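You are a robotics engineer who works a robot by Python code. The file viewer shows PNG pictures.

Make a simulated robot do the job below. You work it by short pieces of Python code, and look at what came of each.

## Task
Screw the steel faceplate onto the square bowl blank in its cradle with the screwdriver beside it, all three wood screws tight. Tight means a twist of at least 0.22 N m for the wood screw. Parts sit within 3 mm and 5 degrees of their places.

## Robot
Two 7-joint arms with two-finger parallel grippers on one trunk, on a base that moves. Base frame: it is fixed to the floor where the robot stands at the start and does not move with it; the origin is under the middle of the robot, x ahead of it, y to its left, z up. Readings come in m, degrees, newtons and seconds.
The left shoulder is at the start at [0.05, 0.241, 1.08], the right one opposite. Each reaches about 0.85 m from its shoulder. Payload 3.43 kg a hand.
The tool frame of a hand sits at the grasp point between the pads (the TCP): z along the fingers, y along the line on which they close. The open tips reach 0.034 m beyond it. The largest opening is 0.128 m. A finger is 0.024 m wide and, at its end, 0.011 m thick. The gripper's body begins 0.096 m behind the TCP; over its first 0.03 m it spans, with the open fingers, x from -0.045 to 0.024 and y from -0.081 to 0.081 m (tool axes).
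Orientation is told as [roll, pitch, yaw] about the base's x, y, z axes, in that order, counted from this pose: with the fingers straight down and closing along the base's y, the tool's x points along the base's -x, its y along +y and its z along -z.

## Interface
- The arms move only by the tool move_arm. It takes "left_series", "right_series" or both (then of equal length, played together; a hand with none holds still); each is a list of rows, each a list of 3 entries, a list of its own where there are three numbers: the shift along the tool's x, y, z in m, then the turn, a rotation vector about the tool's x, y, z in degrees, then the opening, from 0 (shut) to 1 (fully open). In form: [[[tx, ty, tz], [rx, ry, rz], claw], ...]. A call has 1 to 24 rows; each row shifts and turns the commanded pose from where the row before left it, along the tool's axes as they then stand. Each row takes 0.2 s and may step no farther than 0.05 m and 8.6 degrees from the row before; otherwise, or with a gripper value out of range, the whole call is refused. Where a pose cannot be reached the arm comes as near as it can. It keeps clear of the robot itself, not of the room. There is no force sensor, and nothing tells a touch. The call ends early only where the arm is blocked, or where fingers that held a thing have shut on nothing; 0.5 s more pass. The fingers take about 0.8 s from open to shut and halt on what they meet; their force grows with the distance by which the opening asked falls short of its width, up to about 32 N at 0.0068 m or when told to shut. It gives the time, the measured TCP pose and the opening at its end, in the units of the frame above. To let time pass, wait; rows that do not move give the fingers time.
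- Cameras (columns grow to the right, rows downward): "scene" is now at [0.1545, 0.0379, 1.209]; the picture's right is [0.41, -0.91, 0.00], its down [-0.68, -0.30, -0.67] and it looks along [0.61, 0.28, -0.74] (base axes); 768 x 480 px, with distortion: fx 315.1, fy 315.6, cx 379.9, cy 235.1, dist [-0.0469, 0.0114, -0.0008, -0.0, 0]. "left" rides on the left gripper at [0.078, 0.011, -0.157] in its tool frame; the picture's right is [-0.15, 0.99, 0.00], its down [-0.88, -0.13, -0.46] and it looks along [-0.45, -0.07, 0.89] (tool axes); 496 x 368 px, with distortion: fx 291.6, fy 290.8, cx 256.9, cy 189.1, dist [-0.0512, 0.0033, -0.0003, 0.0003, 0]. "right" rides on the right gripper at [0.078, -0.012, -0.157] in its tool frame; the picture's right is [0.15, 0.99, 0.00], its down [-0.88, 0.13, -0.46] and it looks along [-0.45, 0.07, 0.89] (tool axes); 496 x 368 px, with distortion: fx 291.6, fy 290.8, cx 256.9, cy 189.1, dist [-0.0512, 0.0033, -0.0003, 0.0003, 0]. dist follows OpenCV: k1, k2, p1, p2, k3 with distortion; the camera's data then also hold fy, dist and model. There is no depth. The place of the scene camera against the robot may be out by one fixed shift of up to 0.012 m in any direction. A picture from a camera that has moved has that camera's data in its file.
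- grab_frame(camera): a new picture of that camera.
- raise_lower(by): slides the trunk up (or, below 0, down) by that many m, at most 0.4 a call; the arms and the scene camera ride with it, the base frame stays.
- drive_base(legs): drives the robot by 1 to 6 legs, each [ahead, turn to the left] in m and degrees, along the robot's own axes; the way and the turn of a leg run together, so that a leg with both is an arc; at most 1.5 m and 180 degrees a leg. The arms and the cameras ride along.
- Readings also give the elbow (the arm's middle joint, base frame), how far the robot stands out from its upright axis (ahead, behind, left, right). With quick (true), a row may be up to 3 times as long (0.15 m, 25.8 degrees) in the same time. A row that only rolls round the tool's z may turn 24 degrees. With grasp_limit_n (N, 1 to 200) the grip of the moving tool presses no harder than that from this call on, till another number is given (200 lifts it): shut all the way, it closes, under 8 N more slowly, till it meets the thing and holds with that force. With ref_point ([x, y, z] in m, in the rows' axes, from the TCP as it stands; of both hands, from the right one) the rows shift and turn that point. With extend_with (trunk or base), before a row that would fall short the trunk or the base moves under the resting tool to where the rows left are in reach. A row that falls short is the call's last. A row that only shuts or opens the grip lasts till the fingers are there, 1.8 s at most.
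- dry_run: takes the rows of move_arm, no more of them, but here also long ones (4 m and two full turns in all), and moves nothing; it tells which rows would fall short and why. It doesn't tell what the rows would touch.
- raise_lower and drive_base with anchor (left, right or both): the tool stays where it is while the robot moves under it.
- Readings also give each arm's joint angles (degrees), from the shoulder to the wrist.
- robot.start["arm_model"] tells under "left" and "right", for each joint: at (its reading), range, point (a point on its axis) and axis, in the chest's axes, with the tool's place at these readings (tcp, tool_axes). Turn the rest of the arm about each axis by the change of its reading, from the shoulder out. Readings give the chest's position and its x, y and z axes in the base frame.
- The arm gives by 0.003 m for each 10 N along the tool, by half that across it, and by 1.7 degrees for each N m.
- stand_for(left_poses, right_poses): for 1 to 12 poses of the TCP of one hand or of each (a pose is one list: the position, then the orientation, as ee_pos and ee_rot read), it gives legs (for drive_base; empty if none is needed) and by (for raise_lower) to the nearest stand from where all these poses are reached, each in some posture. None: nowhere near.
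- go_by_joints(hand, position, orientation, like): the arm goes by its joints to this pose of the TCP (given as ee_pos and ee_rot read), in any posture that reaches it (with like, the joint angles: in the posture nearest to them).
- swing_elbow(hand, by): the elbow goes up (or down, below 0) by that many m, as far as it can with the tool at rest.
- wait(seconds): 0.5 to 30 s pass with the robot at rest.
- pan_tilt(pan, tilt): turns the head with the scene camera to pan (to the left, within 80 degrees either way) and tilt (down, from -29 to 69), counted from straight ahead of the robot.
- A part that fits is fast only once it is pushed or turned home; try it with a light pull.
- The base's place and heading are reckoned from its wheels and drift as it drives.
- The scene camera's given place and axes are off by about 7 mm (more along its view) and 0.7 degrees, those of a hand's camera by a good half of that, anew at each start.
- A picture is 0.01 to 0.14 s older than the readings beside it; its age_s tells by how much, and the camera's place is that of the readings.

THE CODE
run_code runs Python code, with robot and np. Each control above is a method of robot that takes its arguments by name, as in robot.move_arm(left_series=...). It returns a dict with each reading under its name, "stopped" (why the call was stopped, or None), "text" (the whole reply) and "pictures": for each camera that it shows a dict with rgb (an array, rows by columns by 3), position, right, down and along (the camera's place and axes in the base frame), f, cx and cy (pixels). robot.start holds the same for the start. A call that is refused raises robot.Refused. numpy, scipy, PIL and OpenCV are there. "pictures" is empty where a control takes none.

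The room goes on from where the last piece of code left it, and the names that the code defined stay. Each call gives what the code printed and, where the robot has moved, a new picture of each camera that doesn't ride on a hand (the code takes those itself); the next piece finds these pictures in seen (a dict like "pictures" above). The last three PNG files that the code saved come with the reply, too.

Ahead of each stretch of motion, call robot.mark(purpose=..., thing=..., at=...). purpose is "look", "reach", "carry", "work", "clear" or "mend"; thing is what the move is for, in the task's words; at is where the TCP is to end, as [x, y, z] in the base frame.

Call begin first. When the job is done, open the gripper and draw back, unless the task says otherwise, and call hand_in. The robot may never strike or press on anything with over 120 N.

Request:
begin()

```text
The code runs in /workdir/runs/start0.
clock: 0.0
left_ee_pos: [0.3299, 0.3579, 1.0602]
left_ee_rot: [0.0, -0.1, -0.1]
left_opening: 0.1281
left_joint angles: [1.1, 123.8, 21.1, 112.5, 129.6, -94.6, 30.4]
left_elbow: [0.065, 0.4964, 1.2591]
right_ee_pos: [0.3699, 0.0465, 1.0664]
right_ee_rot: [0.0, 0.0, -0.1]
right_opening: 0.1282
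right_joint angles: [111.4, 2.3, -73.2, 82.9, -69.9, 109.0, -92.8]
right_elbow: [0.3363, -0.2309, 1.1983]
trunk travel left (down, up): [-0.251, 0.15]
robot x, y, heading: [-0.0022, 0.0004, -0.1]
stands out: [0.415, 0.28, 0.569, 0.298]
chest position: [-0.0008, 0.0005, 1.0806]
chest axes: [[1.0, 0.0, 0.0], [0.0, 1.0, 0.0], [0.0, 0.0, 1.0]]
head pan, tilt: [24.2, 47.7]
at 0 s; pictures: scene
```

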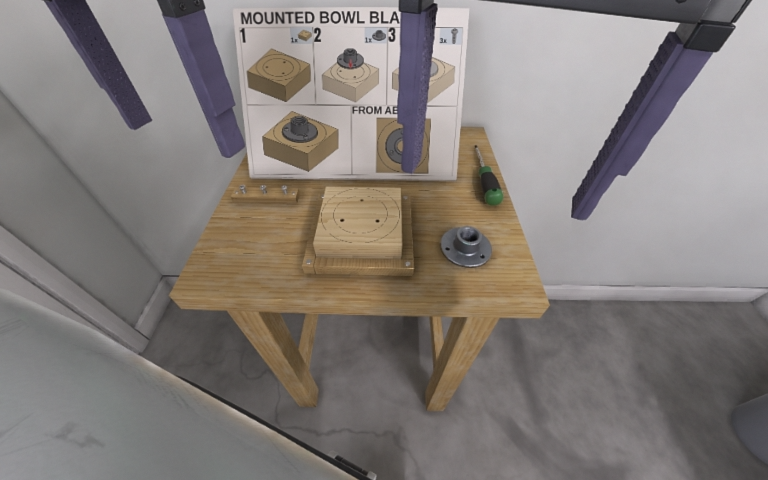

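```python
import cv2, json
from PIL import Image
s=robot.start
for k,v in s.items():
    if k not in('pictures','text'): print(k,v)
P={}
for c in ['scene','left','right']:
    r=robot.grab_frame(camera=c)
    p=r['pictures'][c]; P[c]=p
    print(c,{k:v for k,v in p.items() if k!='rgb'})
im=Image.fromarray(P['scene']['rgb'])
im.crop((200,0,560,300)).resize((1440,1200),Image.LANCZOS).save('a.png')
Image.fromarray(P['left']['rgb']).resize((992,736),Image.LANCZOS).save('l.png')
Image.fromarray(P['right']['rgb']).resize((992,736),Image.LANCZOS).save('r.png')
```

```text
stopped None
clock 0.0
left_ee_pos [0.3299, 0.3579, 1.0602]
left_ee_rot [0.0, -0.1, -0.1]
left_opening 0.1281
left_joint angles [1.1, 123.8, 21.1, 112.5, 129.6, -94.6, 30.4]
left_elbow [0.065, 0.4964, 1.2591]
right_ee_pos [0.3699, 0.0465, 1.0664]
right_ee_rot [0.0, 0.0, -0.1]
right_opening 0.1282
right_joint angles [111.4, 2.3, -73.2, 82.9, -69.9, 109.0, -92.8]
right_elbow [0.3363, -0.2309, 1.1983]
trunk travel left (down, up) [-0.251, 0.15]
robot x, y, heading [-0.0022, 0.0004, -0.1]
stands out [0.415, 0.28, 0.569, 0.298]
chest position [-0.0008, 0.0005, 1.0806]
chest axes [[1.0, 0.0, 0.0], [0.0, 1.0, 0.0], [0.0, 0.0, 1.0]]
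head pan, tilt [24.2, 47.7]
arm_model {'left': {'at': [1.14, 123.77, 21.12, 112.51, 129.58, -94.63, 30.36], 'range': [[-66.0, 170.0], [-23.0, 147.0], [-147.0, 147.0], [2.0, 144.0], [-164.0, 164.0], [-115.0, 115.0], [-172.0, 172.0]], 'point': [[0.05, 0.1767, 0.0], [0.05, 0.2411, 0.0], [0.049, 0.3185, 0.0517], [0.0651, 0.4948, 0.1786], [0.1546, 0.4604, 0.1991], [0.3301, 0.3577, 0.2157], [0.3301, 0.3577, 0.1607]], 'axis': [[0.0, -1.0, 0.0], [0.9998, 0.0, 0.0199], [0.0111, -0.8313, -0.5558], [0.3756, 0.5185, -0.7681], [-0.8604, 0.5032, -0.0811], [-0.5048, -0.8632, -0.0002], [-0.0004, 0.0, 1.0]], 'slides': [False, False, False, False, False, False, False], 'tcp': [0.3302, 0.3577, -0.0203], 'tool_axes': [[-1.0, -0.0006, -0.0004], [-0.0006, 1.0, 0.0], [0.0004, 0.0, -1.0]]}, 'right': {'at': [111.35, 2.29, -73.23, 82.87, -69.85, 109.0, -92.84], 'range': [[-66.0, 170.0], [-23.0, 147.0], [-147.0, 147.0], [2.0, 144.0], [-164.0, 164.0], [-115.0, 115.0], [-172.0, 172.0]], 'point': [[0.05, -0.1768, 0.0], [0.05, -0.2412, 0.0], [0.1365, -0.2449, 0.0338], [0.3371, -0.2344, 0.1184], [0.3602, -0.1469, 0.1562], [0.3697, 0.0458, 0.2226], [0.3697, 0.0458, 0.1676]], 'axis': [[0.0, -1.0, 0.0], [0.3641, 0.0, -0.9314], [0.9306, -0.0399, 0.3638], [-0.3593, -0.2883, 0.8876], [0.0465, 0.9444, 0.3256], [-0.9988, 0.0493, -0.0002], [0.0002, 0.0, -1.0]], 'slides': [False, False, False, False, False, False, False], 'tcp': [0.3698, 0.0458, -0.0134], 'tool_axes': [[-1.0, -0.0002, -0.0002], [-0.0002, 1.0, 0.0], [0.0002, 0.0, -1.0]]}}
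scene {'position': array([0.1545, 0.0379, 1.209 ]), 'right': array([ 0.4094, -0.9123,  0.    ]), 'down': array([-0.6752, -0.303 , -0.6726]), 'along': array([ 0.6136,  0.2754, -0.74  ]), 'f': 315.1, 'cx': 379.9, 'cy': 235.1, 'fy': 315.6, 'dist': array([-0.0469,  0.0114, -0.0008, -0.    ,  0.    ]), 'model': 'radial', 'age_s': 0.051}
left {'position': array([0.2531, 0.369 , 1.2166]), 'right': array([0.1472, 0.9891, 0.0014]), 'down': array([ 0.8799, -0.1315,  0.4566]), 'along': array([ 0.4518, -0.066 , -0.8896]), 'f': 291.6, 'cx': 256.9, 'cy': 189.1, 'fy': 290.8, 'dist': array([-0.0512,  0.0033, -0.0003,  0.0003,  0.    ]), 'model': 'radial', 'age_s': 0.042}
right {'position': array([0.2923, 0.0343, 1.2235]), 'right': array([-0.1455,  0.9894,  0.0014]), 'down': array([0.8809, 0.1289, 0.4555]), 'along': array([ 0.4505,  0.0675, -0.8902]), 'f': 291.6, 'cx': 256.9, 'cy': 189.1, 'fy': 290.8, 'dist': array([-0.0512,  0.0033, -0.0003,  0.0003,  0.    ]), 'model': 'radial', 'age_s': 0.039}
at 0 s; pictures: a.png, l.png, r.png
```

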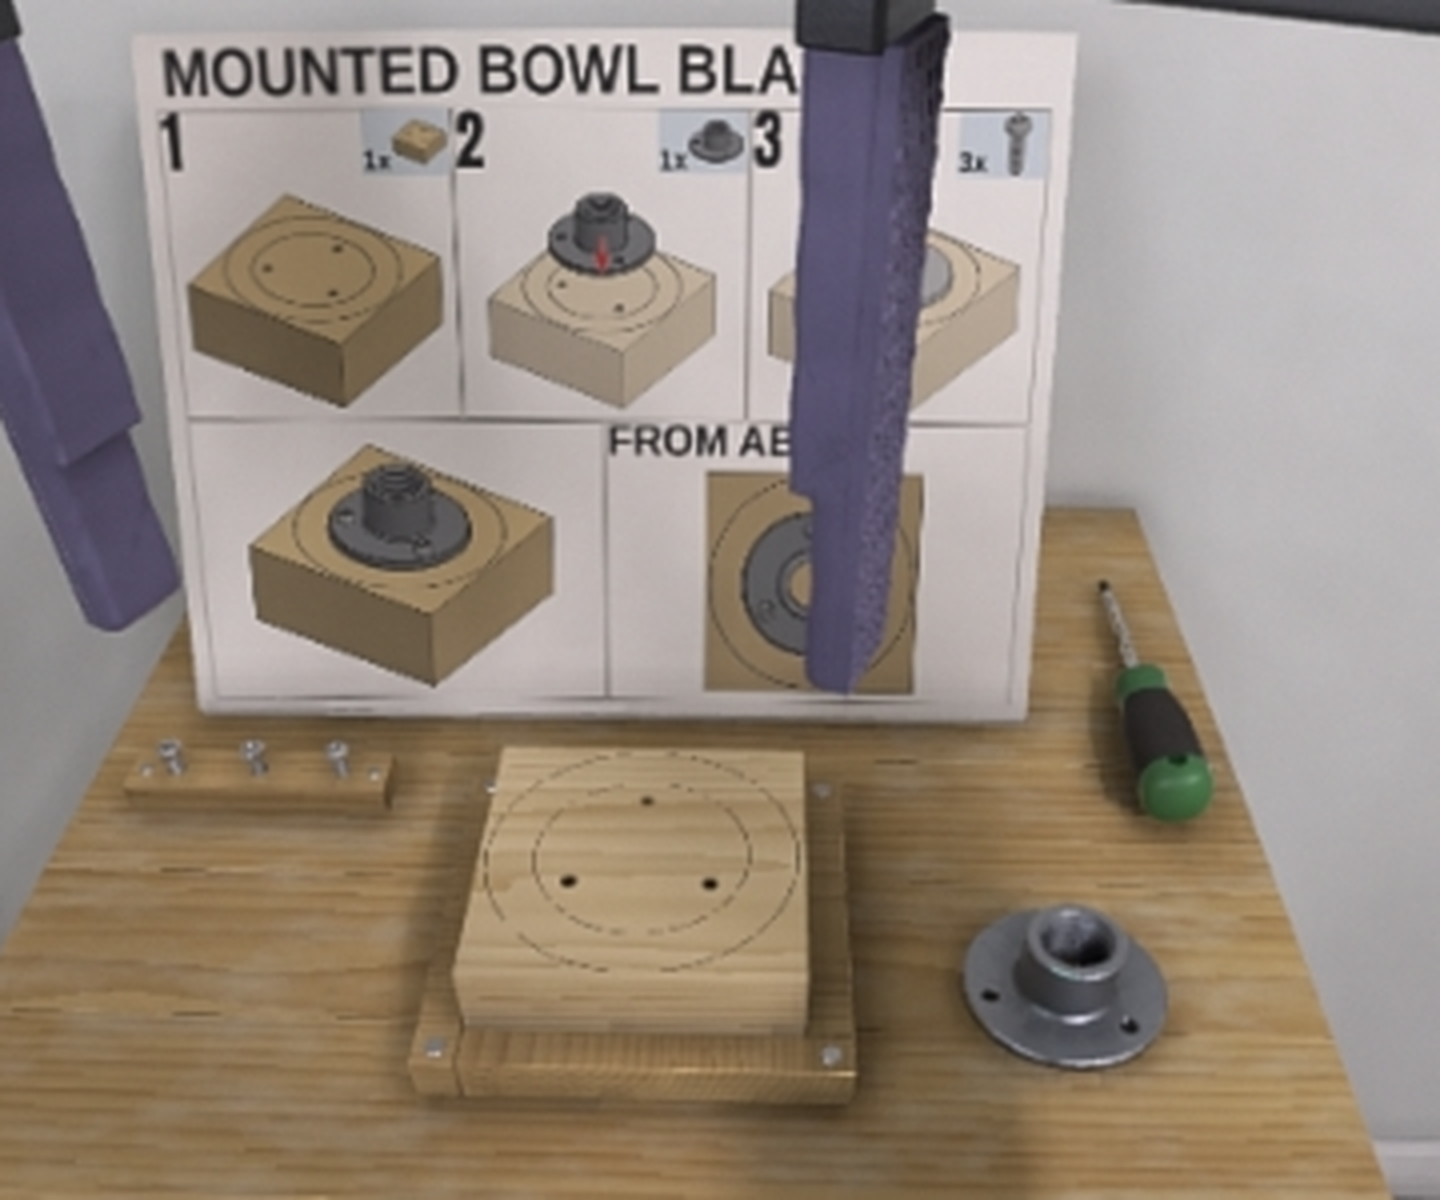

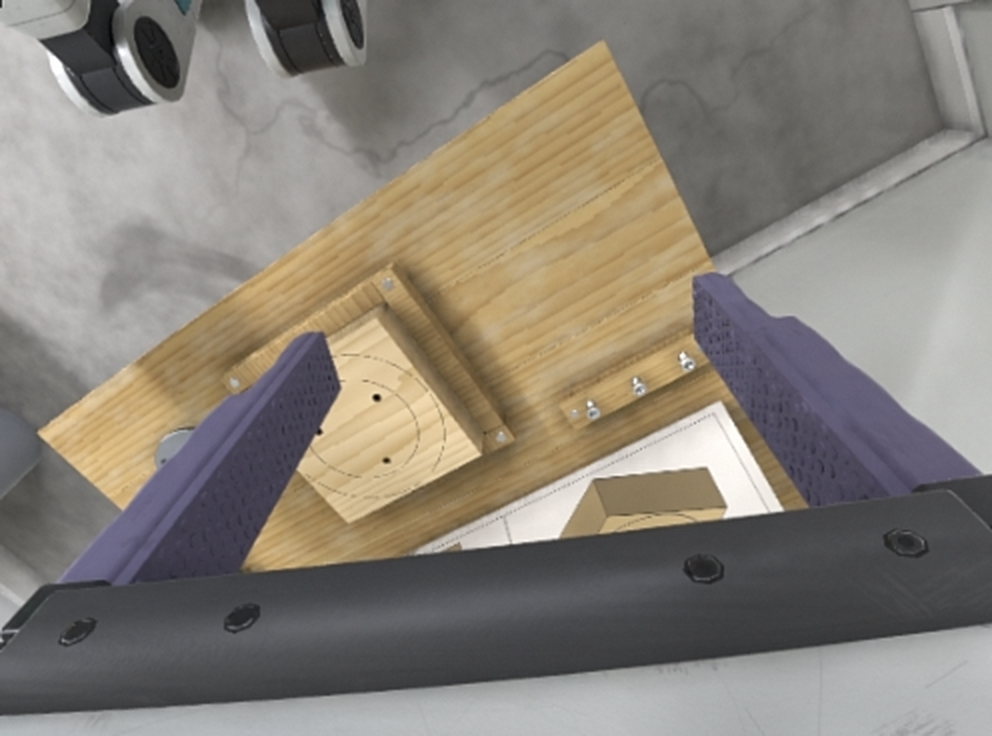

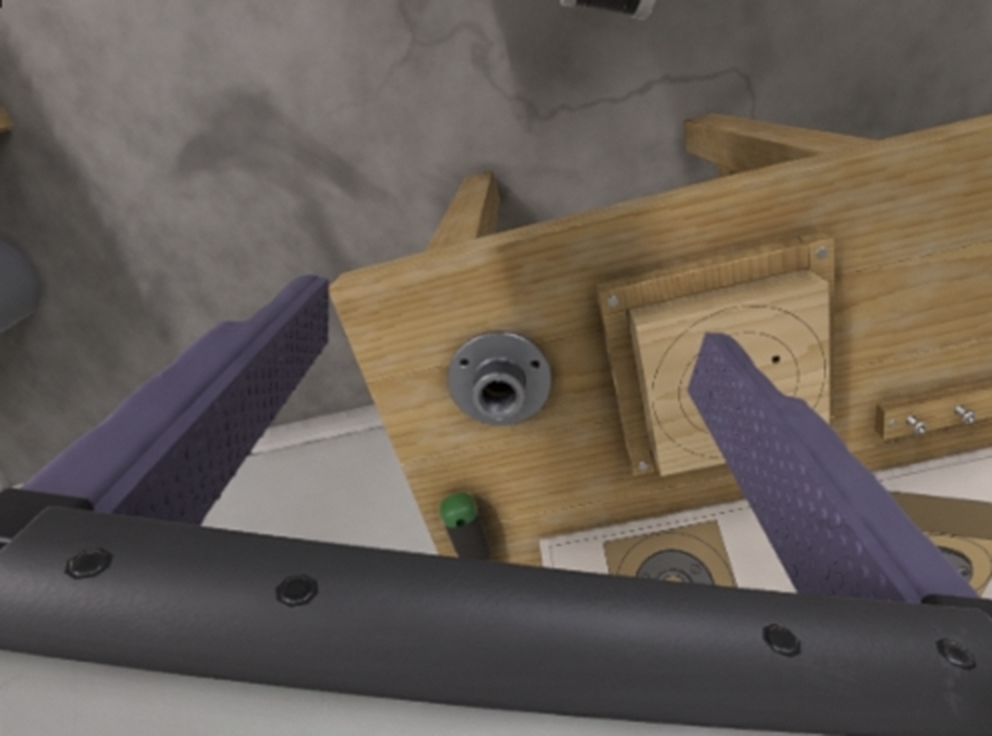

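```python
from scipy.spatial.transform import Rotation as Rot
from scipy.optimize import least_squares
from PIL import ImageDraw
np.set_printoptions(precision=4,suppress=True,linewidth=150)
def Kof(p): return np.array([[p['f'],0,p['cx']],[0,p['fy'],p['cy']],[0,0,1.]])
def Rof(p):
    M=np.array([p['right'],p['down'],p['along']]).T
    u,_,vt=np.linalg.svd(M); return u@vt
def ray(p,uv):
    n=cv2.undistortPoints(np.array([[uv]],float),Kof(p),np.array(p['dist']))[0,0]
    d=Rof(p)@np.array([n[0],n[1],1]); return np.array(p['position']),d/np.linalg.norm(d)
def proj(p,X):
    X=np.atleast_2d(np.array(X,float)); Xc=(X-np.array(p['position']))@Rof(p)
    return cv2.projectPoints(Xc,np.zeros(3),np.zeros(3),Kof(p),np.array(p['dist']))[0].reshape(-1,2).squeeze()
def onz(p,uv,z):
    o,d=ray(p,uv); return o+d*(z-o[2])/d[2]
def tri(obs):
    A=np.zeros((3,3));b=np.zeros(3)
    for p,uv in obs:
        o,d=ray(p,uv);M=np.eye(3)-np.outer(d,d);A+=M;b+=M@o
    X=np.linalg.solve(A,b)
    return X,[np.round(proj(p,X)-uv,1) for p,uv in obs]
def zoom(p,box,k,name=None,pts=None,grid=True,gain=1):
    x0,y0,x1,y1=[int(v) for v in box]
    a=p['rgb'] if isinstance(p,dict) else p
    a=np.clip(a.astype(float)*gain,0,255).astype(np.uint8)
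    im=Image.fromarray(a).crop((x0,y0,x1,y1)).resize(((x1-x0)*k,(y1-y0)*k),Image.BICUBIC)
    d=ImageDraw.Draw(im)
    if grid:
        st=10 if k>=5 else 20
        for x in range((x0//st+1)*st,x1,st):
            X=(x-x0+.5)*k; d.line([X,0,X,6],fill=(255,0,0)); d.text((X-8,7),str(x),fill=(255,0,0))
        for y in range((y0//st+1)*st,y1,st):
            Y=(y-y0+.5)*k; d.line([0,Y,6,Y],fill=(255,0,0)); d.text((8,Y-5),str(y),fill=(255,0,0))
    if pts is not None:
        for u,v in np.atleast_2d(pts):
            X=(u-x0+.5)*k;Y=(v-y0+.5)*k; d.ellipse([X-1.5,Y-1.5,X+1.5,Y+1.5],fill=(255,0,255))
    if name: im.save(name)
    return im
def grab(c,n=4):
    ps=[robot.grab_frame(camera=c)['pictures'][c] for i in range(n)]
    p=dict(ps[-1]); p['rgb']=np.mean([q['rgb'].astype(float) for q in ps],0).round().astype(np.uint8); return p
def blob(p,uv,r=4):
    g=cv2.cvtColor(p['rgb'],cv2.COLOR_RGB2GRAY).astype(float)
    for _ in range(2):
        u,v=int(round(uv[0])),int(round(uv[1]))
        w=g[v-r:v+r+1,u-r:u+r+1]; bg=np.median(np.r_[w[0],w[-1],w[:,0],w[:,-1]])
        m=np.clip(bg-w-0.25*(bg-w.min()),0,None); yy,xx=np.mgrid[v-r:v+r+1,u-r:u+r+1]
        uv=np.array([(m*xx).sum(),(m*yy).sum()])/m.sum()
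    return uv
P0={c:grab(c,6) for c in['scene','left','right']}
zoom(P0['scene'],(220,130,520,290),5,'a.png')
zoom(P0['left'],(100,110,370,280),5,'l.png')
zoom(P0['right'],(205,100,496,290),5,'r.png')
```

```text
at 0 s; pictures: a.png, l.png, r.png
```

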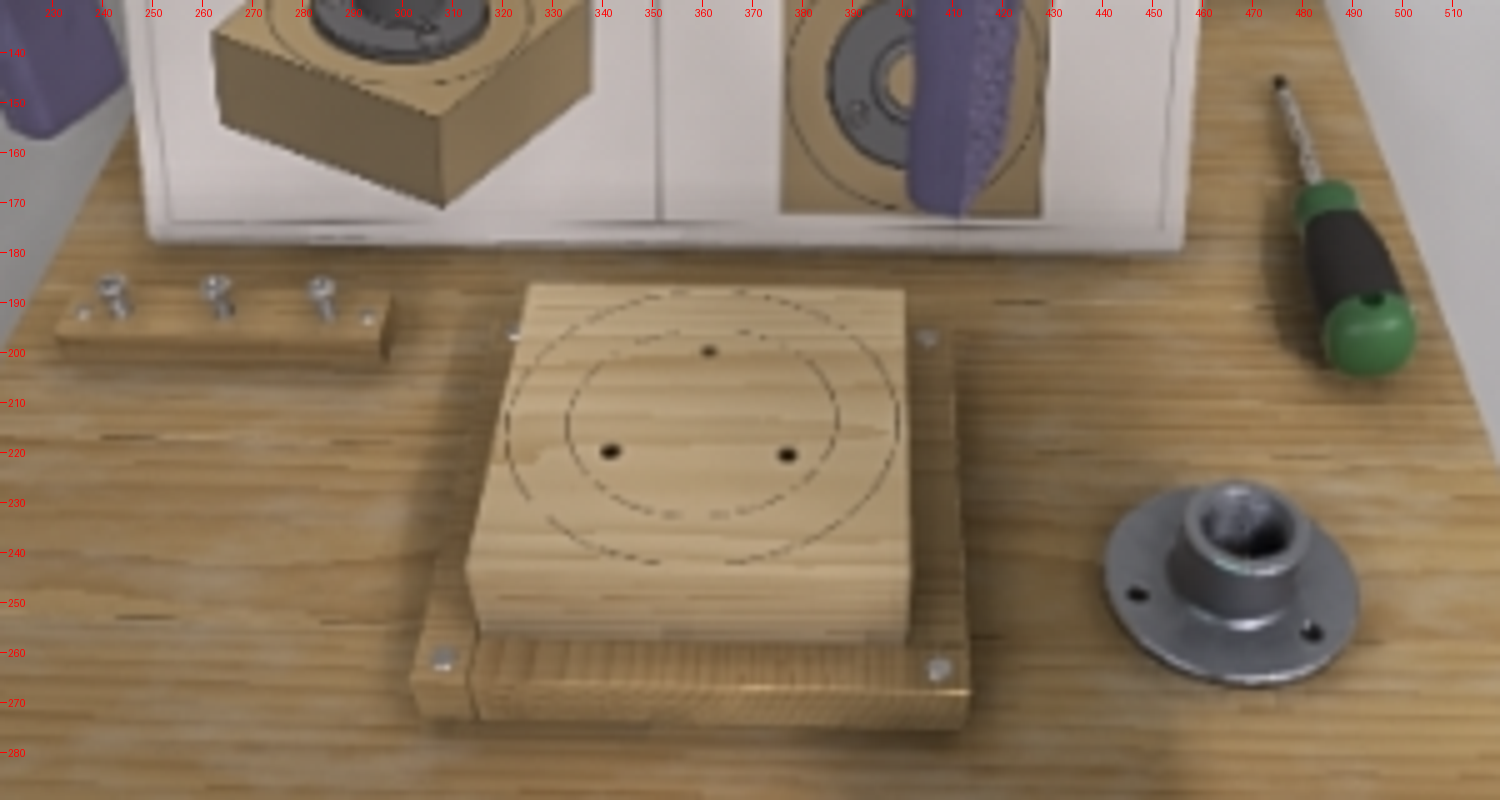

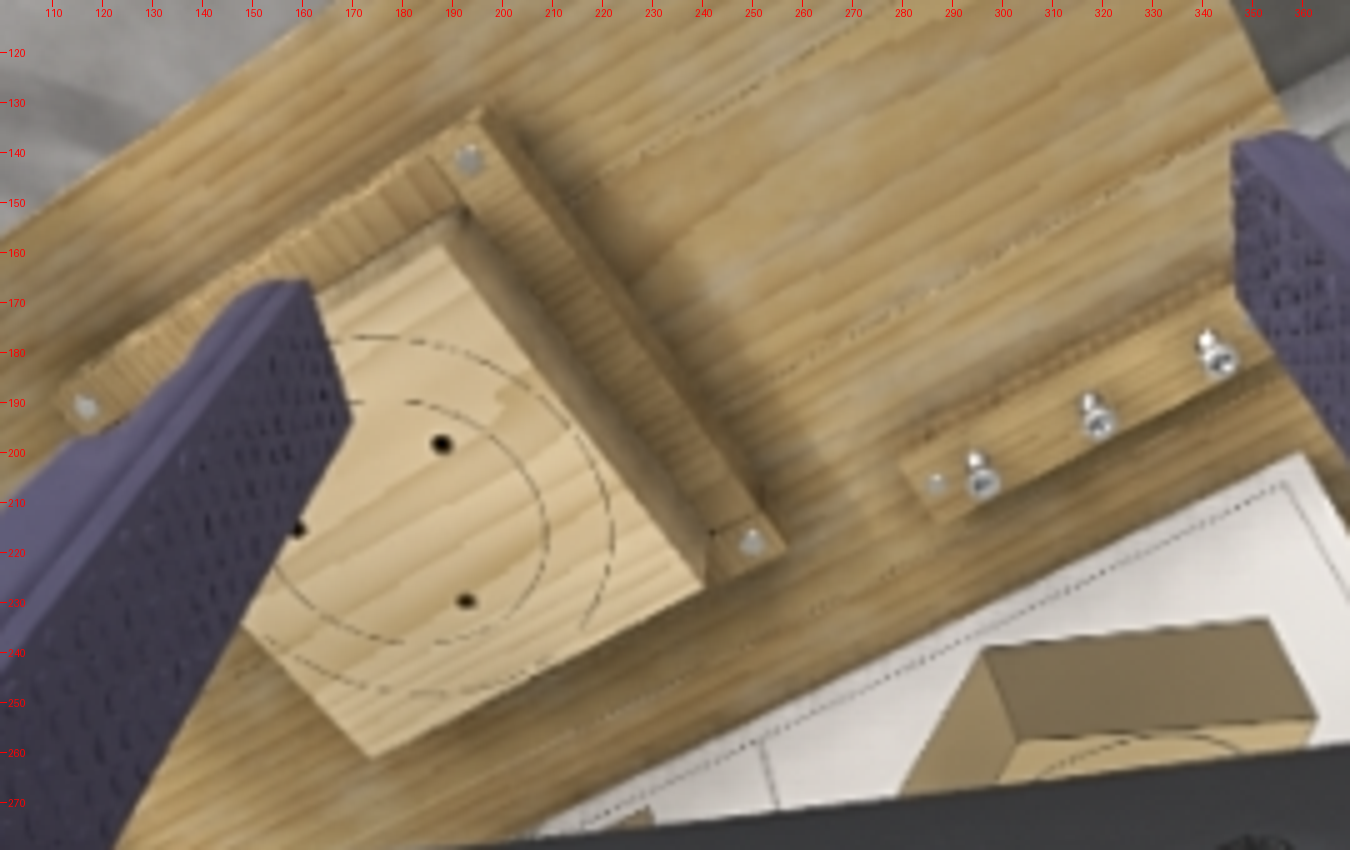

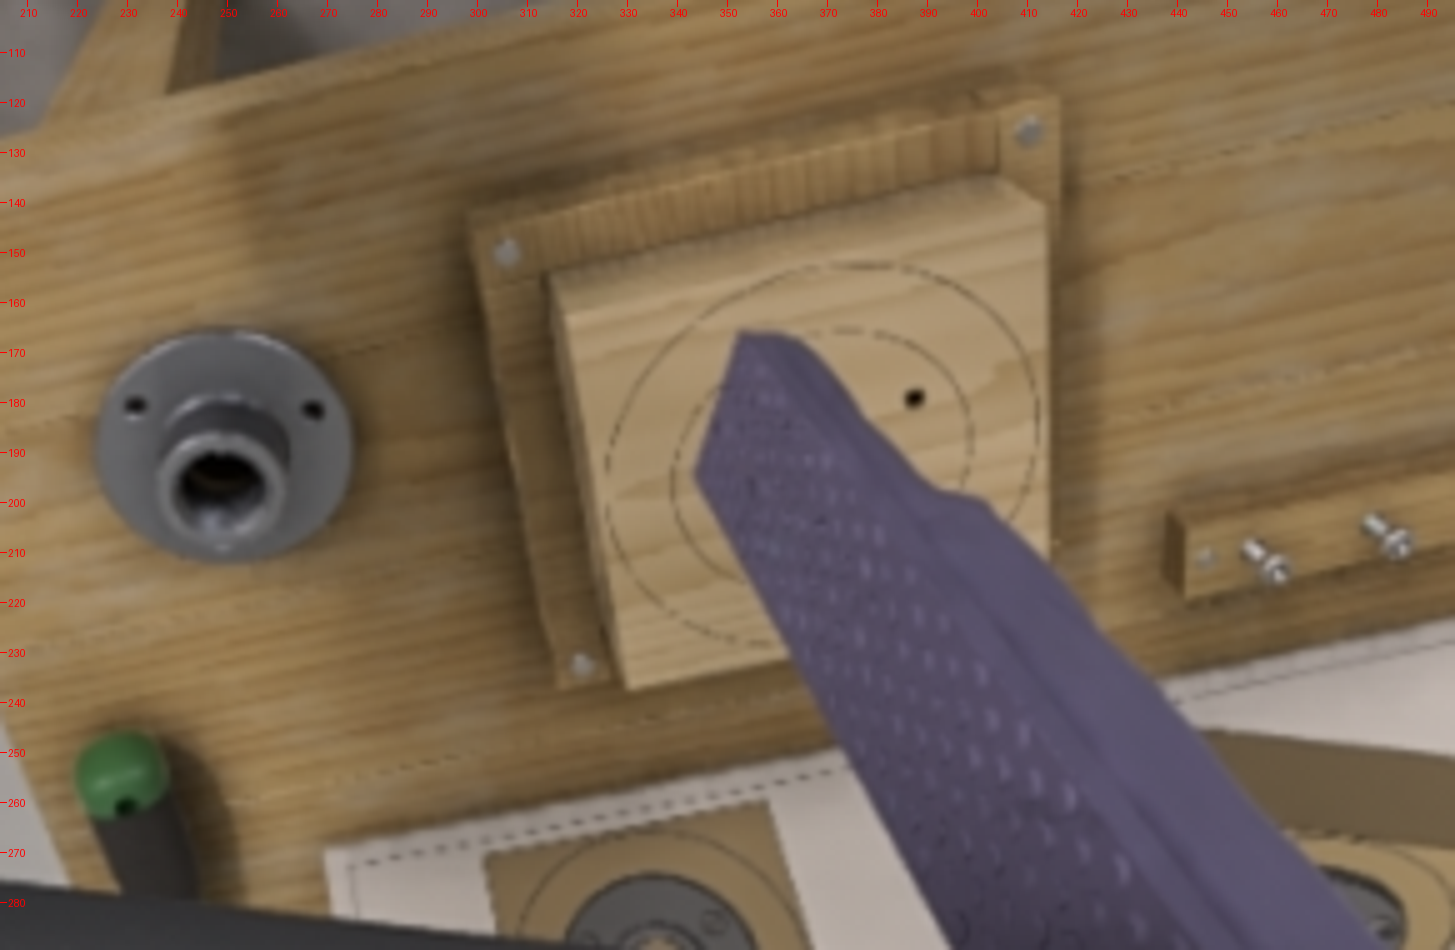

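```python
S,L,Rr=P0['scene'],P0['left'],P0['right']
F0={
'hL':dict(scene=blob(S,(341.5,219.8)),left=blob(L,(187.8,198.3)),right=blob(Rr,(387.2,179.2))),
'hF':dict(scene=blob(S,(361.3,199.8)),left=blob(L,(192.7,229.7))),
'hR':dict(scene=blob(S,(377,220.5)),left=(158.6,215.3)),
'nNL':dict(scene=(308.1,261.2),left=(193.3,141.4),right=(410.2,125.7)),
'nNR':dict(scene=(407.3,263.3),left=(116.8,190.9),right=(305.9,150.1)),
'nFL':dict(scene=(322.8,196.6),left=(249.8,217.9)),
'nFR':dict(scene=(405,197),right=(320.8,232.5)),
's1':dict(scene=(283.8,186.9),left=(296,206.3),right=(459.7,213.4)),
's2':dict(scene=(262.6,186.8),left=(319.2,194.3),right=(484,208)),
's3':dict(scene=(241.7,186.8),left=(343.4,182)),
'rn':dict(scene=(293.1,193.3),left=(286.6,206.2),right=(445.5,211.2)),
'bFR':dict(scene=(400.5,187.3),left=(173.8,261.3),right=(330,237.6)),
'bFL':dict(scene=(325.2,186.2),left=(240.3,227)),
'bNL':dict(scene=(312.8,242.3),left=(188,158.3),right=(413.7,140.5)),
'bNR':dict(scene=(401.7,243.5),right=(317.5,162.3)),
'pL':dict(scene=blob(S,(447,248.4),3),right=blob(Rr,(267,181.5))),
'pR':dict(scene=blob(S,(482,256),3),right=blob(Rr,(231.5,180.5))),
'hub':dict(scene=(468.7,234.8),right=(248.8,197.5)),
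'sdhole':dict(scene=(494,189.3),right=(229.6,260.8)),
'sdball':dict(scene=(493.3,196),right=(228.6,254)),
'tNR':dict(scene=(549,304),left=(19,217),right=(165,140)),
'tNL':dict(scene=(170,294),left=(301.5,20)),
}
X0={}
for k,o in F0.items():
    X,e=tri([(P0[c],np.array(uv)) for c,uv in o.items()]); X0[k]=X; print(k,X,e)
for a,b in [('hL','hR'),('hL','hF'),('hF','hR'),('pL','pR'),('bFR','bFL'),('bNL','bFL'),('s1','s2')]: print(a,b,np.linalg.norm(X0[a]-X0[b]))
zoom(S,(225,0,480,185),6,'a.png')
```

```text
hL [0.4403 0.2397 0.8576] [array([-4.8,  3.9]), array([-2.1,  3.2]), array([-1.8,  2.9])]
hF [0.5006 0.2319 0.8529] [array([-2.5,  3.6]), array([-1. ,  4.8])]
hR [0.4673 0.1877 0.8528] [array([-2.6,  3.7]), array([-1. ,  4.7])]
nNL [0.3676 0.2602 0.8282] [array([-4.8,  3.7]), array([-1.9,  3.1]), array([-1.6,  3. ])]
nNR [0.426  0.123  0.8265] [array([-5.1,  3.9]), array([-2.3,  2.3]), array([-2. ,  3.3])]
nFL [0.5111 0.3183 0.8221] [array([-2.2,  3. ]), array([-0.7,  4.3])]
nFR [0.5267 0.1621 0.8728] [array([-1. , -0.6]), array([-1.3, -0.4])]
s1 [0.4896 0.3916 0.8361] [array([-4.3,  3.4]), array([-1.9,  3.3]), array([-1.4,  2.5])]
s2 [0.4738 0.4277 0.8364] [array([-4.2,  3.3]), array([-1.9,  3.4]), array([-1.1,  2.4])]
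s3 [0.4629 0.4662 0.8329] [array([-2.8,  2.8]), array([-1. ,  4.8])]
rn [0.4957 0.3782 0.8214] [array([-4.,  3.]), array([-1.7,  3. ]), array([-1.4,  2.1])]
bFR [0.5516 0.1858 0.856 ] [array([-4.6,  4.2]), array([-2.1,  3.1]), array([-1.8,  2.8])]
bFL [0.5053 0.3052 0.8545] [array([-2.5,  3.5]), array([-0.9,  4.9])]
bNL [0.3809 0.2553 0.8585] [array([-5.3,  4.5]), array([-2.4,  3.6]), array([-1.6,  3.6])]
bNR [0.4099 0.1233 0.8994] [array([-1.3, -0.7]), array([-1.6, -0.4])]
pL [0.4644 0.0718 0.8552] [array([-1.8, -0.9]), array([-2. , -0.5])]
pR [0.4696 0.0222 0.8564] [array([-2.3, -0.9]), array([-2.4, -0.5])]
hub [0.4803 0.0486 0.8794] [array([-1.9, -0.8]), array([-2.1, -0.5])]
sdhole [0.5874 0.0342 0.8868] [array([-1.7, -0.6]), array([-1.9, -0.4])]
sdball [0.5832 0.0317 0.8767] [array([-1.6, -0.6]), array([-1.7, -0.3])]
tNR [ 0.4534 -0.0845  0.8057] [array([-6.9,  4.9]), array([-4.4, -0.2]), array([-2. ,  6.9])]
tNL [0.243  0.4249 0.8107] [array([-4.4,  2.5]), array([-1.3,  5.8])]
hL hR 0.05880519916164697
hL hF 0.061006591543082564
hF hR 0.055268441890182644
pL pR 0.049964639335523225
bFR bFL 0.12815068138267607
bNL bFL 0.13412322014522135
s1 s2 0.0393869314229953
at 0 s; pictures: a.png
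```

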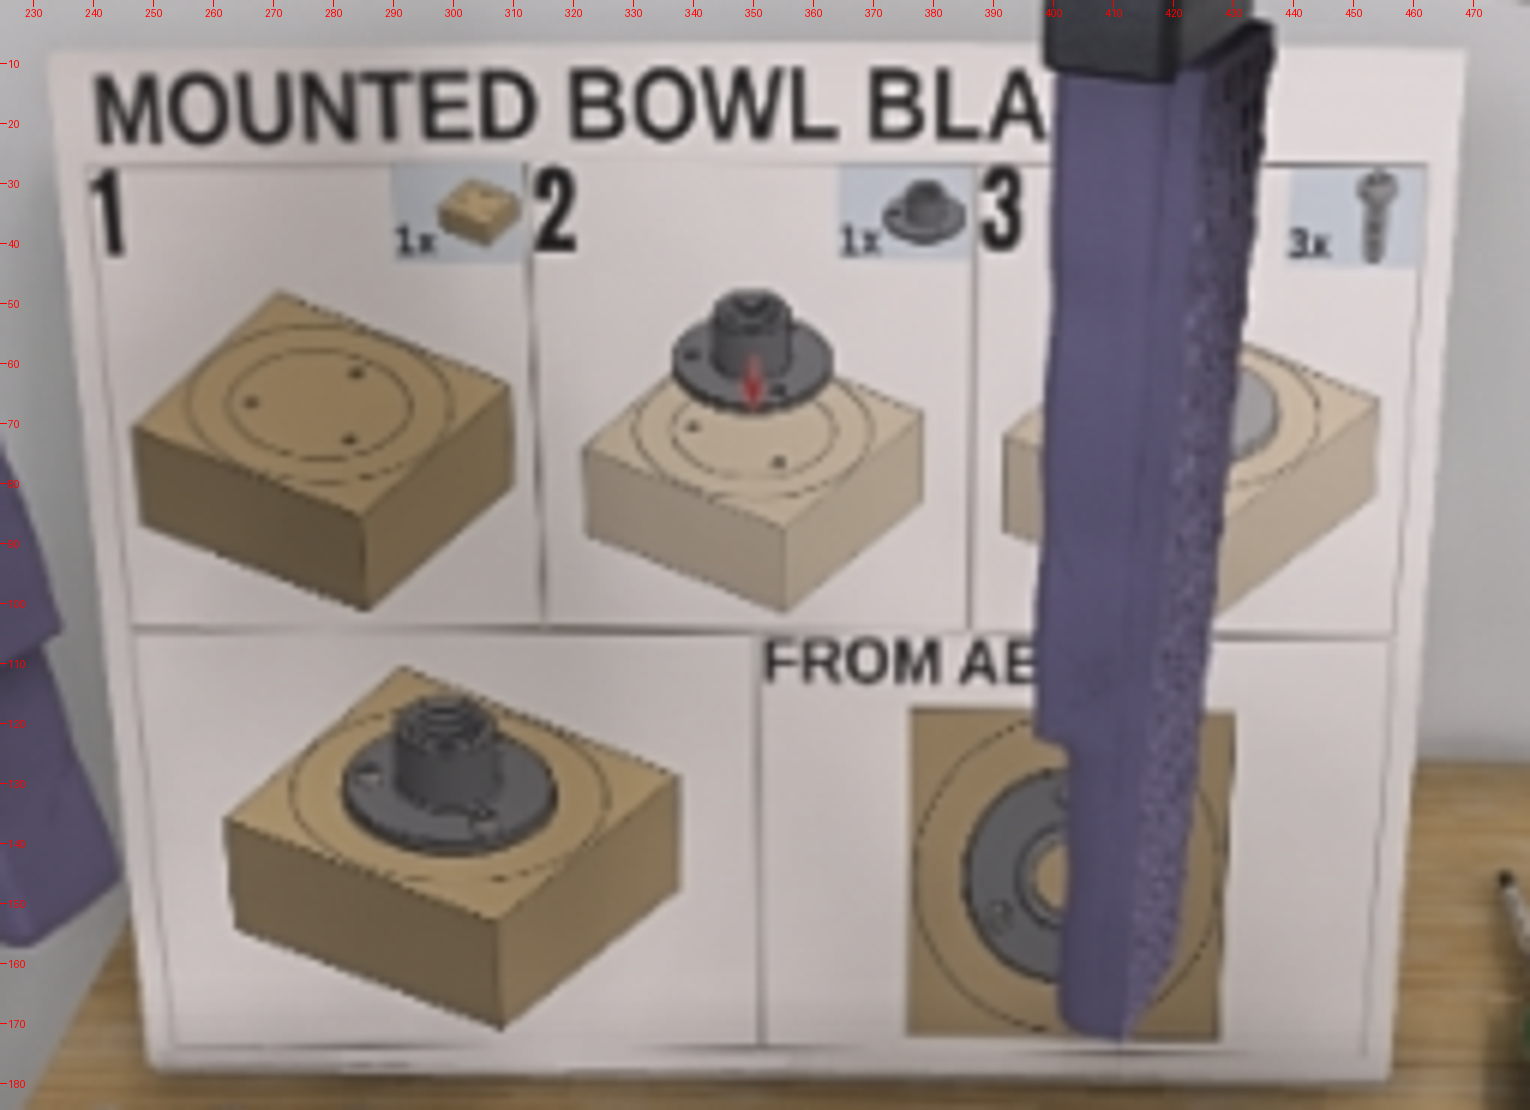

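```python
R0=np.diag([-1.,1,-1])
def rpy2R(r): return Rot.from_euler('xyz',r,degrees=True).as_matrix()@R0
def R2rpy(R): return Rot.from_matrix(R@R0.T).as_euler('xyz',degrees=True)
def pose(r,h): return np.array(r[h+'_ee_pos']),rpy2R(r[h+'_ee_rot'])
r=robot.grab_frame(camera='left'); print(r.keys()); print(r['text'])
tips=np.array([[sx*.012,sy*(.064+t),.034] for sy in(-1,1) for t in (0,.011) for sx in(-1,1)])
ims=[]
allp=[]
for h in['left','right']:
    t,R=pose(s,h); W=tips@R.T+t
    print(h,(P0[h]['position']-t)@R, (R.T@Rof(P0[h])).T)
    uv=proj(P0[h],W); print(uv)
    ims.append(zoom(P0[h],(125,120,385,210),6,None,uv)); allp+=list(proj(S,W))
def stack(ims,name,hor=False):
    if hor:
        o=Image.new('RGB',(sum(i.width for i in ims),max(i.height for i in ims)));x=0
        for i in ims:o.paste(i,(x,0));x+=i.width
    else:
        o=Image.new('RGB',(max(i.width for i in ims),sum(i.height for i in ims)));y=0
        for i in ims:o.paste(i,(0,y));y+=i.height
    if name:o.save(name)
    return o
stack(ims,'l.png')
allp=np.array(allp);print(allp)
stack([stack([zoom(S,(c[0]-35,c[1]-45,c[0]+35,c[1]+20),9,None,allp) for c in allp.reshape(4,4,2).mean(1)[i:i+2]],None,True) for i in(0,2)],'a.png')
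```

```text
dict_keys(['stopped', 'text', 'taken', 'pictures'])
taken
left [ 0.0765  0.011  -0.1565] [[-0.1454  0.9894 -0.0011]
 [-0.8809 -0.13   -0.4551]
 [-0.4504 -0.0652  0.8905]]
[[173.6347 190.4976]
 [164.3739 160.549 ]
 [159.3863 192.4094]
 [149.4538 162.7169]
 [348.6007 167.1898]
 [348.3627 134.7298]
 [364.0936 165.1409]
 [364.6811 132.5214]]
right [ 0.0776 -0.0123 -0.1571] [[ 0.1472  0.9891 -0.0014]
 [-0.8806  0.1304 -0.4555]
 [-0.4504  0.0683  0.8902]]
[[166.4294 168.2634]
 [166.7927 136.0162]
 [151.0035 166.2159]
 [150.5478 133.8057]
 [340.4587 191.5017]
 [349.7508 161.7854]
 [354.6199 193.4038]
 [364.5753 163.9435]]
[[227.7806 156.2218]
 [210.7272 169.0504]
 [235.9721 158.6652]
 [219.098  171.749 ]
 [144.3631 131.3822]
 [125.9963 141.7291]
 [138.0785 129.5116]
 [119.6441 139.6793]
 [554.9941 213.1773]
 [553.0262 232.8228]
 [569.0794 217.0729]
 [567.9573 237.168 ]
 [409.0853 173.4273]
 [399.4026 188.6067]
 [398.0319 170.4683]
 [387.8594 185.3268]]
at 0 s; pictures: l.png, a.png
```

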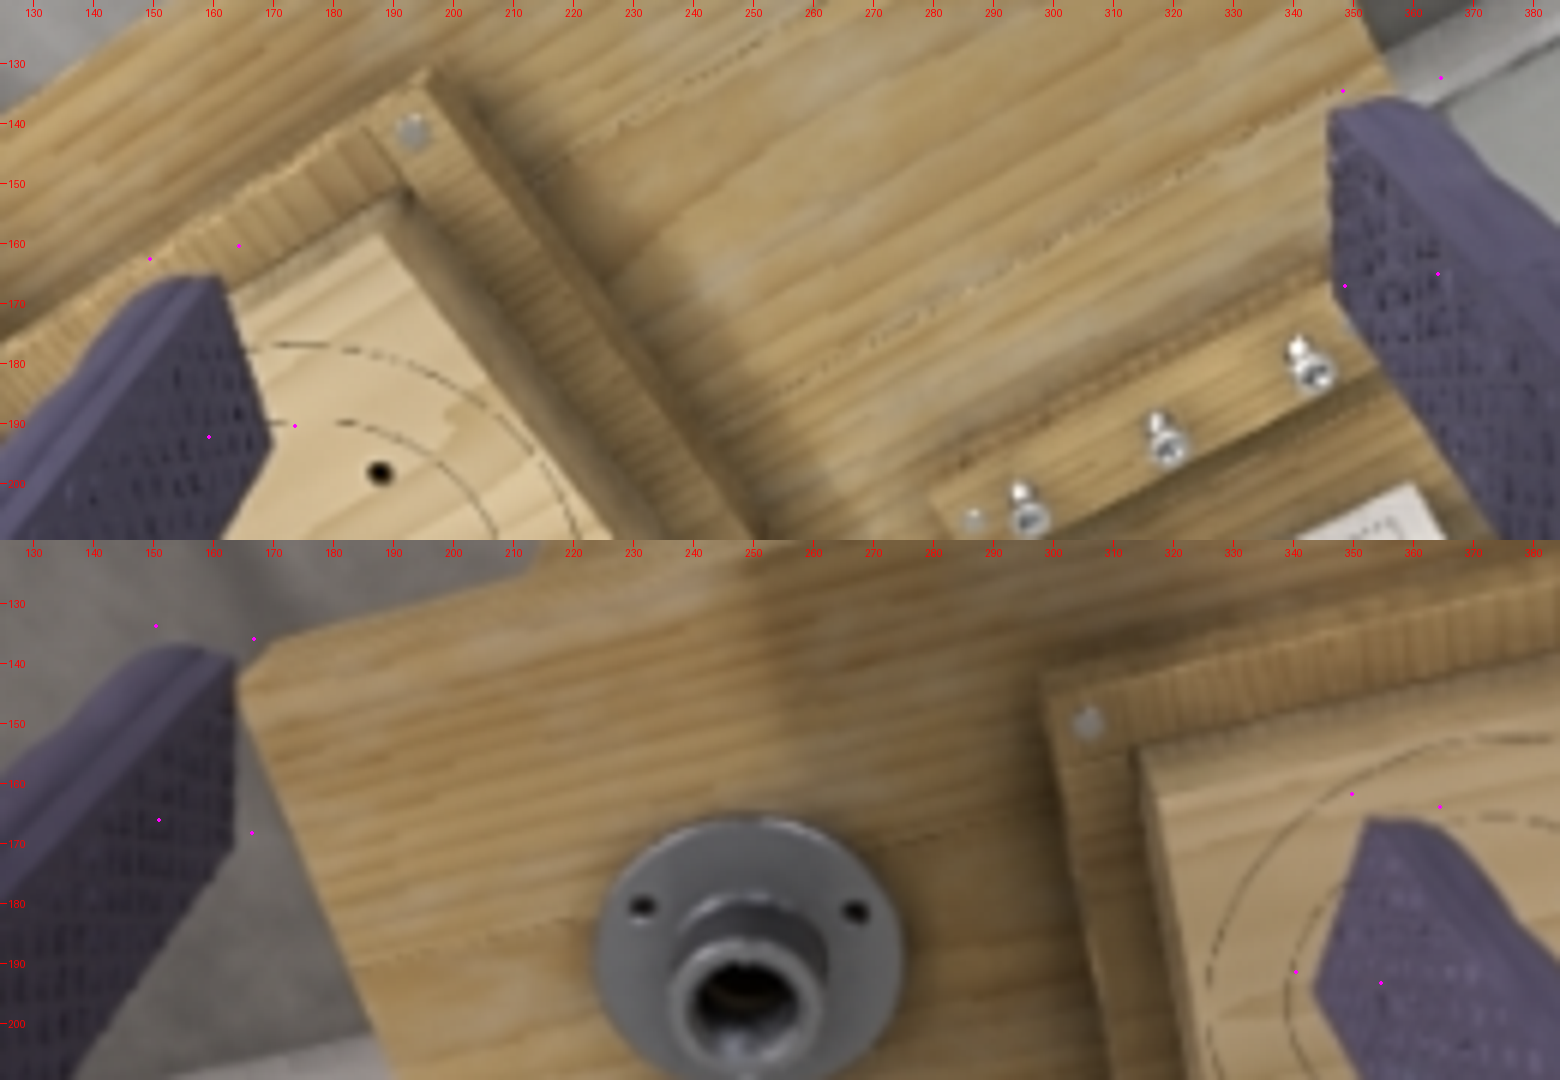

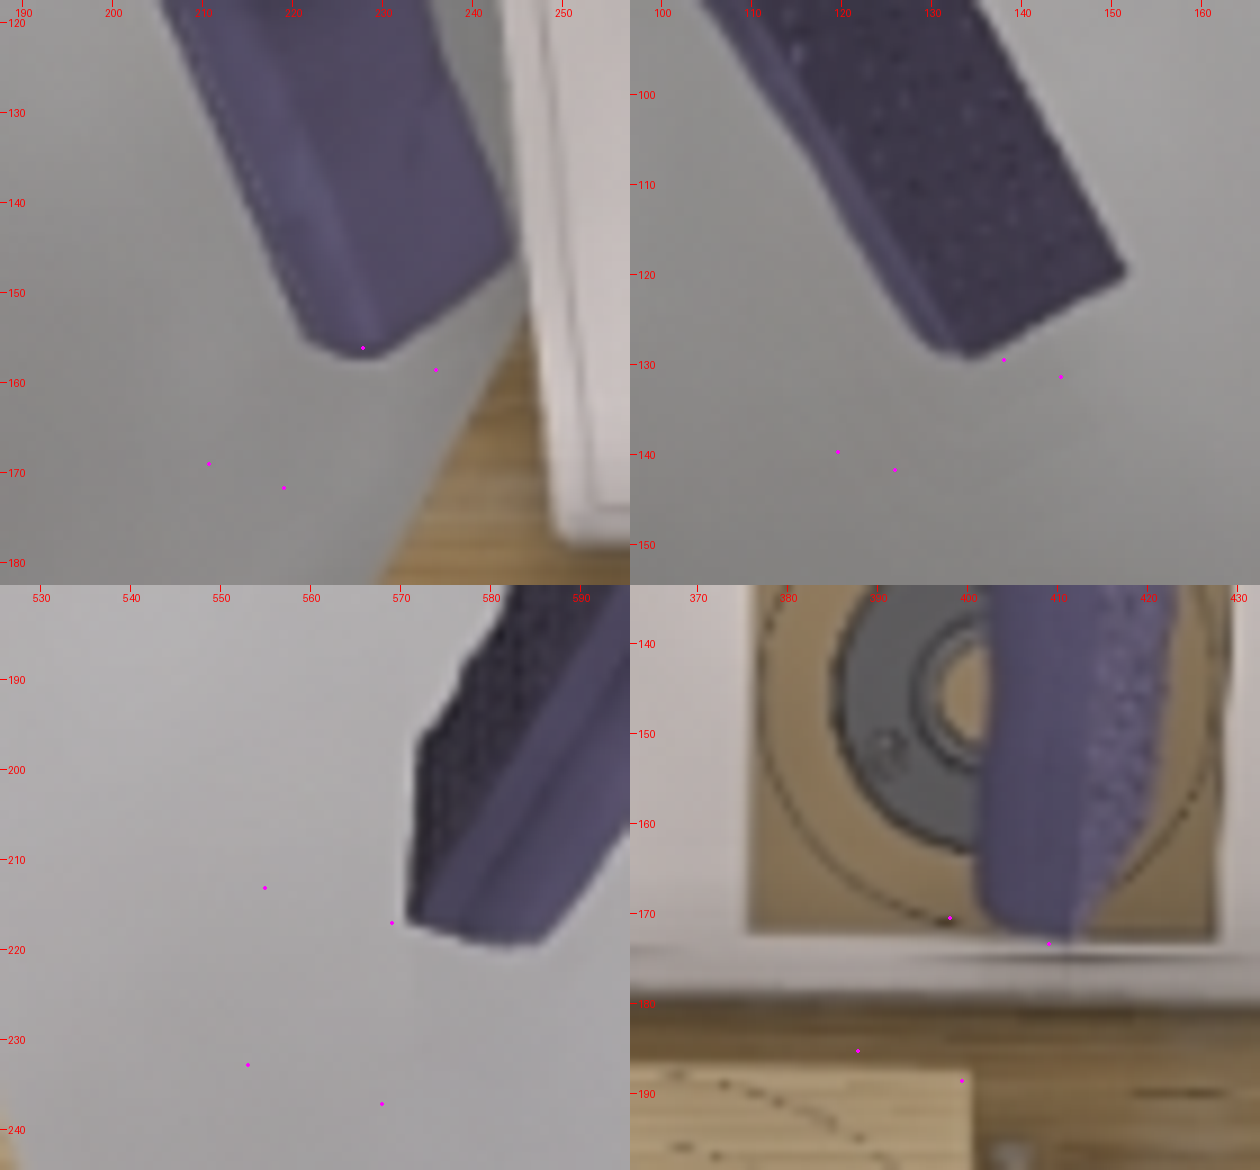

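```python
# views: name -> dict(cam, t,R of carrier frame, pic)
V={}
MN={}
for h in['left','right']:
    t,R=pose(s,h); MN[h]=((P0[h]['position']-t)@R, R.T@Rof(P0[h])); V[h+'0']=dict(cam=h,t=t,R=R,pic=P0[h])
MN['scene']=(np.zeros(3),np.eye(3)); V['scene0']=dict(cam='scene',t=np.array(S['position']),R=Rof(S),pic=S)
OBS=[] # (view, point, uv, sigma)
for k,o in F0.items():
    for c,uv in o.items(): OBS.append((c+'0',k,np.array(uv,float),2. if k[0]=='t' else .3 if k[0] in'hnp' and k!='hub' else .6))
# finger corners: (view, hand view, sx, sy, uv)
FO=[('scene0','left0',-1,1,(151.7,119.8)),('scene0','left0',1,1,(135,129.8)),('scene0','left0',1,-1,(221.5,155.3)),
('scene0','right0',-1,-1,(572,197)),('scene0','right0',1,-1,(570.5,217)),('scene0','right0',-1,1,(420.5,158.5)),('scene0','right0',1,1,(411.5,173)),
('left0','left0',-1,-1,(170,193.5)),('left0','left0',1,-1,(161,165.3)),('left0','left0',-1,1,(346.3,168.3)),('left0','left0',1,1,(345.7,138)),
('right0','right0',-1,-1,(163.5,170.5)),('right0','right0',1,-1,(163.7,139.3)),('right0','right0',-1,1,(343.3,194.3)),('right0','right0',1,1,(352.3,165.6))]
INTR={c:P0[c] for c in P0}
def pj(c,Xc):
    p=INTR[c];k1,k2,p1,p2,_=p['dist'];x=Xc[...,0]/Xc[...,2];y=Xc[...,1]/Xc[...,2];r2=x*x+y*y;f=1+k1*r2+k2*r2*r2
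    return np.stack([p['f']*(x*f+2*p1*x*y+p2*(r2+2*x*x))+p['cx'],p['fy']*(y*f+p1*(r2+2*y*y)+2*p2*x*y)+p['cy']],-1)
rv=lambda v:Rot.from_rotvec(np.radians(v)).as_matrix()
LEVEL=[['hL','hF','hR','bFR','bFL','bNL','bNR'],['nNL','nNR','nFL','nFR'],['s1','s2','s3'],['pL','pR'],['tNR','tNL']]
EQ=[(('hL','hR'),('hL','hF')),(('hL','hR'),('hR','hF')),(('hL','hR'),('pL','pR'))]
MT={}; XP=dict(X0)
def BA(verbose=True,st=.0003,sr=.06):
    global MT,XP,COV
    cams=['scene','left','right'];vs=list(V);ps=sorted({o[1] for o in OBS})
    nv=18+6*len(vs)
    def unpack(x):
        M={c:(MN[c][0]+MN[c][1]@x[6*i:6*i+3]*1e-3,MN[c][1]@rv(x[6*i+3:6*i+6])) for i,c in enumerate(cams)}
        T={v:(V[v]['t']+x[18+6*i:21+6*i]*1e-3,V[v]['R']@rv(x[21+6*i:24+6*i])) for i,v in enumerate(vs)}
        C={v:(T[v][0]+T[v][1]@M[V[v]['cam']][0],T[v][1]@M[V[v]['cam']][1]) for v in vs}
        X={p:x[nv+3+3*i:nv+6+3*i]*1e-3 for i,p in enumerate(ps)}
        return M,T,C,X,x[nv:nv+3]*1e-3
    def res(x,show=False):
        M,T,C,X,fg=unpack(x);r=[]
        for v,p,uv,sg in OBS:
            e=pj(V[v]['cam'],(X[p]-C[v][0])@C[v][1])-uv; r+=list(e/sg)
            if show and np.abs(e/sg).max()>2: print(v,p,e)
        for v,hv,sx,sy,uv in FO:
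            W=T[hv][0]+T[hv][1]@(fg*[sx,sy,1]); e=pj(V[v]['cam'],(W-C[v][0])@C[v][1])-uv; r+=list(e/.5)
            if show and np.abs(e).max()>1: print(v,hv,sx,sy,e)
        r+=list((fg-[.0115,.064,.034])/[.0007,.0005,.0005])
        for i,c in enumerate(cams): r+=list(x[6*i:6*i+3]/(9 if c=='scene' else 3))+list(x[6*i+3:6*i+6]/(.6 if c=='scene' else .35))
        for i,v in enumerate(vs): r+=list(x[18+6*i:21+6*i]*1e-3/st)+list(x[21+6*i:24+6*i]/sr)
        for g in LEVEL:
            z=np.array([X[p][2] for p in g if p in X]); r+=list((z-z.mean())/.0002)
        for a,b in EQ:
            if all(q in X for q in a+b): r.append((np.linalg.norm(X[a[0]]-X[a[1]])-np.linalg.norm(X[b[0]]-X[b[1]]))/.0002)
        return np.array(r)
    x0=np.r_[np.zeros(nv),11.5,64,34,np.concatenate([XP[p] for p in ps])*1e3]
    so=least_squares(res,x0,loss='soft_l1',f_scale=2); M,T,C,X,fg=unpack(so.x); res(so.x,verbose)
    sd=np.sqrt(np.diag(np.linalg.pinv(so.jac.T@so.jac)))
    MT=M; XP.update(X)
    for v in vs:
        p=dict(V[v]['pic']); p['position']=C[v][0]; p['right'],p['down'],p['along']=C[v][1].T; V[v]['c']=p; V[v]['T']=T[v]
    if verbose:
        print('cost',so.cost,'n',len(so.fun)-len(so.x),'finger',fg)
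        for i,c in enumerate(cams): print(c,so.x[6*i:6*i+6].round(2),sd[6*i:6*i+6].round(2))
        for i,p in enumerate(ps): print(p,X[p],sd[nv+3+3*i:nv+6+3*i].round(1))
    return so
so=BA()
for a,b in [('hL','hR'),('hL','hF'),('hF','hR'),('pL','pR'),('bFR','bFL'),('bNL','bFL'),('bNL','bNR'),('s1','s2')]: d=XP[a]-XP[b];print(a,b,np.linalg.norm(d),np.degrees(np.arctan2(d[1],d[0])))
```

```text
scene0 right0 1 -1 [ 0.1973 -1.2688]
cost 21.018453396582 n 91 finger [0.0115 0.0647 0.0339]
scene [-9.34 12.21  3.19 -0.08 -0.34  0.08] [1.01 1.14 0.85 0.2  0.15 0.11]
left [ 2.85 -1.37 -0.76  0.18 -0.21  0.37] [0.95 0.77 0.94 0.2  0.24 0.11]
right [-0.7  -2.65  3.95 -0.08  0.2  -0.04] [0.63 0.82 0.94 0.21 0.15 0.11]
bFL [0.4965 0.3091 0.8501] [1.5 1.1 1.4]
bFR [0.5468 0.1889 0.8501] [1.6 0.9 1.4]
bNL [0.3767 0.259  0.8501] [1.  0.8 1.4]
bNR [0.4271 0.1389 0.8502] [1.3 0.8 1.4]
hF [0.4908 0.236  0.8501] [1.2 0.7 1.4]
hL [0.436  0.2432 0.8502] [1.  0.6 1.4]
hR [0.4572 0.1921 0.8501] [1.1 0.6 1.4]
hub [0.5044 0.0548 0.8312] [3.3 0.9 4.3]
nFL [0.5011 0.3219 0.8197] [1.5 1.  1.6]
nFR [0.5598 0.1836 0.8197] [1.8 0.8 1.6]
nNL [0.3632 0.264  0.8197] [0.9 0.7 1.5]
nNR [0.4212 0.126  0.8197] [1.1 0.6 1.6]
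pL [0.4852 0.0804 0.8064] [1.8 0.7 2.4]
pR [0.4917 0.0255 0.8064] [1.8 0.7 2.4]
rn [0.4924 0.3831 0.8136] [1.8 1.4 2.3]
s1 [0.4865 0.3969 0.8278] [1.6 1.4 1.9]
s2 [0.471  0.4336 0.8278] [1.6 1.5 1.9]
s3 [0.4557 0.4705 0.8278] [1.6 1.7 1.9]
sdball [0.625  0.0361 0.8228] [6.  1.1 5.8]
sdhole [0.6305 0.039  0.8335] [6.1 1.1 5.6]
tNL [0.2355 0.4317 0.7996] [2.  2.9 4.4]
tNR [ 0.4482 -0.0815  0.7996] [3.5 2.7 4.4]
hL hR 0.05527067384762868 112.51607458794169
hL hF 0.055203034277463904 172.53713825878413
hF hR 0.05525446119365344 52.587385973186464
pL pR 0.05533725542840582 96.78714389133613
bFR bFL 0.1302494181464168 -67.26780200484419
bNL bFL 0.12980060011656172 -157.33342738786286
bNL bNR 0.1302592940105891 112.78338219749403
s1 s2 0.039852028165385044 -67.0460642120991
at 0 s; pictures: none, as the robot has not moved
```

```python
Sc,Lc,Rc=V['scene0']['c'],V['left0']['c'],V['right0']['c']
def circ(c,r,z,n=36): a=np.linspace(0,2*np.pi,n,endpoint=False); return np.c_[c[0]+r*np.cos(a),c[1]+r*np.sin(a),np.full(n,z)]
c=XP['hub']
pts=np.r_[circ(c,.040,.8064),circ(c,.019,.8315),circ(c,.013,.8315),circ(c,.019,.8064)]
a=zoom(Sc,(432,215,500,275),10,None,proj(Sc,pts)); b=zoom(Rc,(215,158,283,218),10,None,proj(Rc,pts))
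stack([a,b],'a.png',True)
for z in(.803,.81,.817): print('tip',onz(Sc,(475.2,145),z),'neck',onz(Sc,(484,169),z),'ball',onz(Sc,(493.3,196),z),onz(Rc,(228.6,254),z))
print('board bottom',onz(Sc,(249.5,178),.8),onz(Sc,(456,180),.8),onz(Lc,(360,200),.8),onz(Rc,(269,269.5),.8))
bl,br=onz(Sc,(249.5,178),.8),onz(Sc,(456,180),.8)
for z in (1.0,1.03,1.06,1.09): 
    a,b=onz(Sc,(233,8),z),onz(Sc,(469,7.5),z); print(a,b,np.linalg.norm(a-b),np.linalg.norm(bl-br))
stack([zoom(Sc,(462,135,512,212),14),zoom(Lc,(285,170,355,215),14)],'l.png',True)
```

```text
tip [0.8138 0.1081 0.803 ] neck [0.7296 0.0706 0.803 ] ball [0.6505 0.0364 0.803 ] [0.6416 0.0356 0.803 ]
tip [0.8019 0.1069 0.81  ] neck [0.7193 0.0701 0.81  ] ball [0.6415 0.0365 0.81  ] [0.6357 0.0356 0.81  ]
tip [0.7901 0.1058 0.817 ] neck [0.7089 0.0696 0.817 ] ball [0.6326 0.0367 0.817 ] [0.6298 0.0356 0.817 ]
board bottom [0.5075 0.5065 0.8   ] [0.673  0.1153 0.8   ] [0.508  0.5042 0.8   ] [0.6704 0.1151 0.8   ]
[0.8948 0.817  1.    ] [1.1327 0.2362 1.    ] 0.6276736056535153 0.42476499045530786
[0.7814 0.7001 1.03  ] [0.9833 0.207  1.03  ] 0.5327715697874991 0.42476499045530786
[0.6679 0.5831 1.06  ] [0.8339 0.1779 1.06  ] 0.4378695339214827 0.42476499045530786
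[0.5544 0.4662 1.09  ] [0.6844 0.1488 1.09  ] 0.34296749805546645 0.42476499045530786
at 0 s; pictures: a.png, l.png
```

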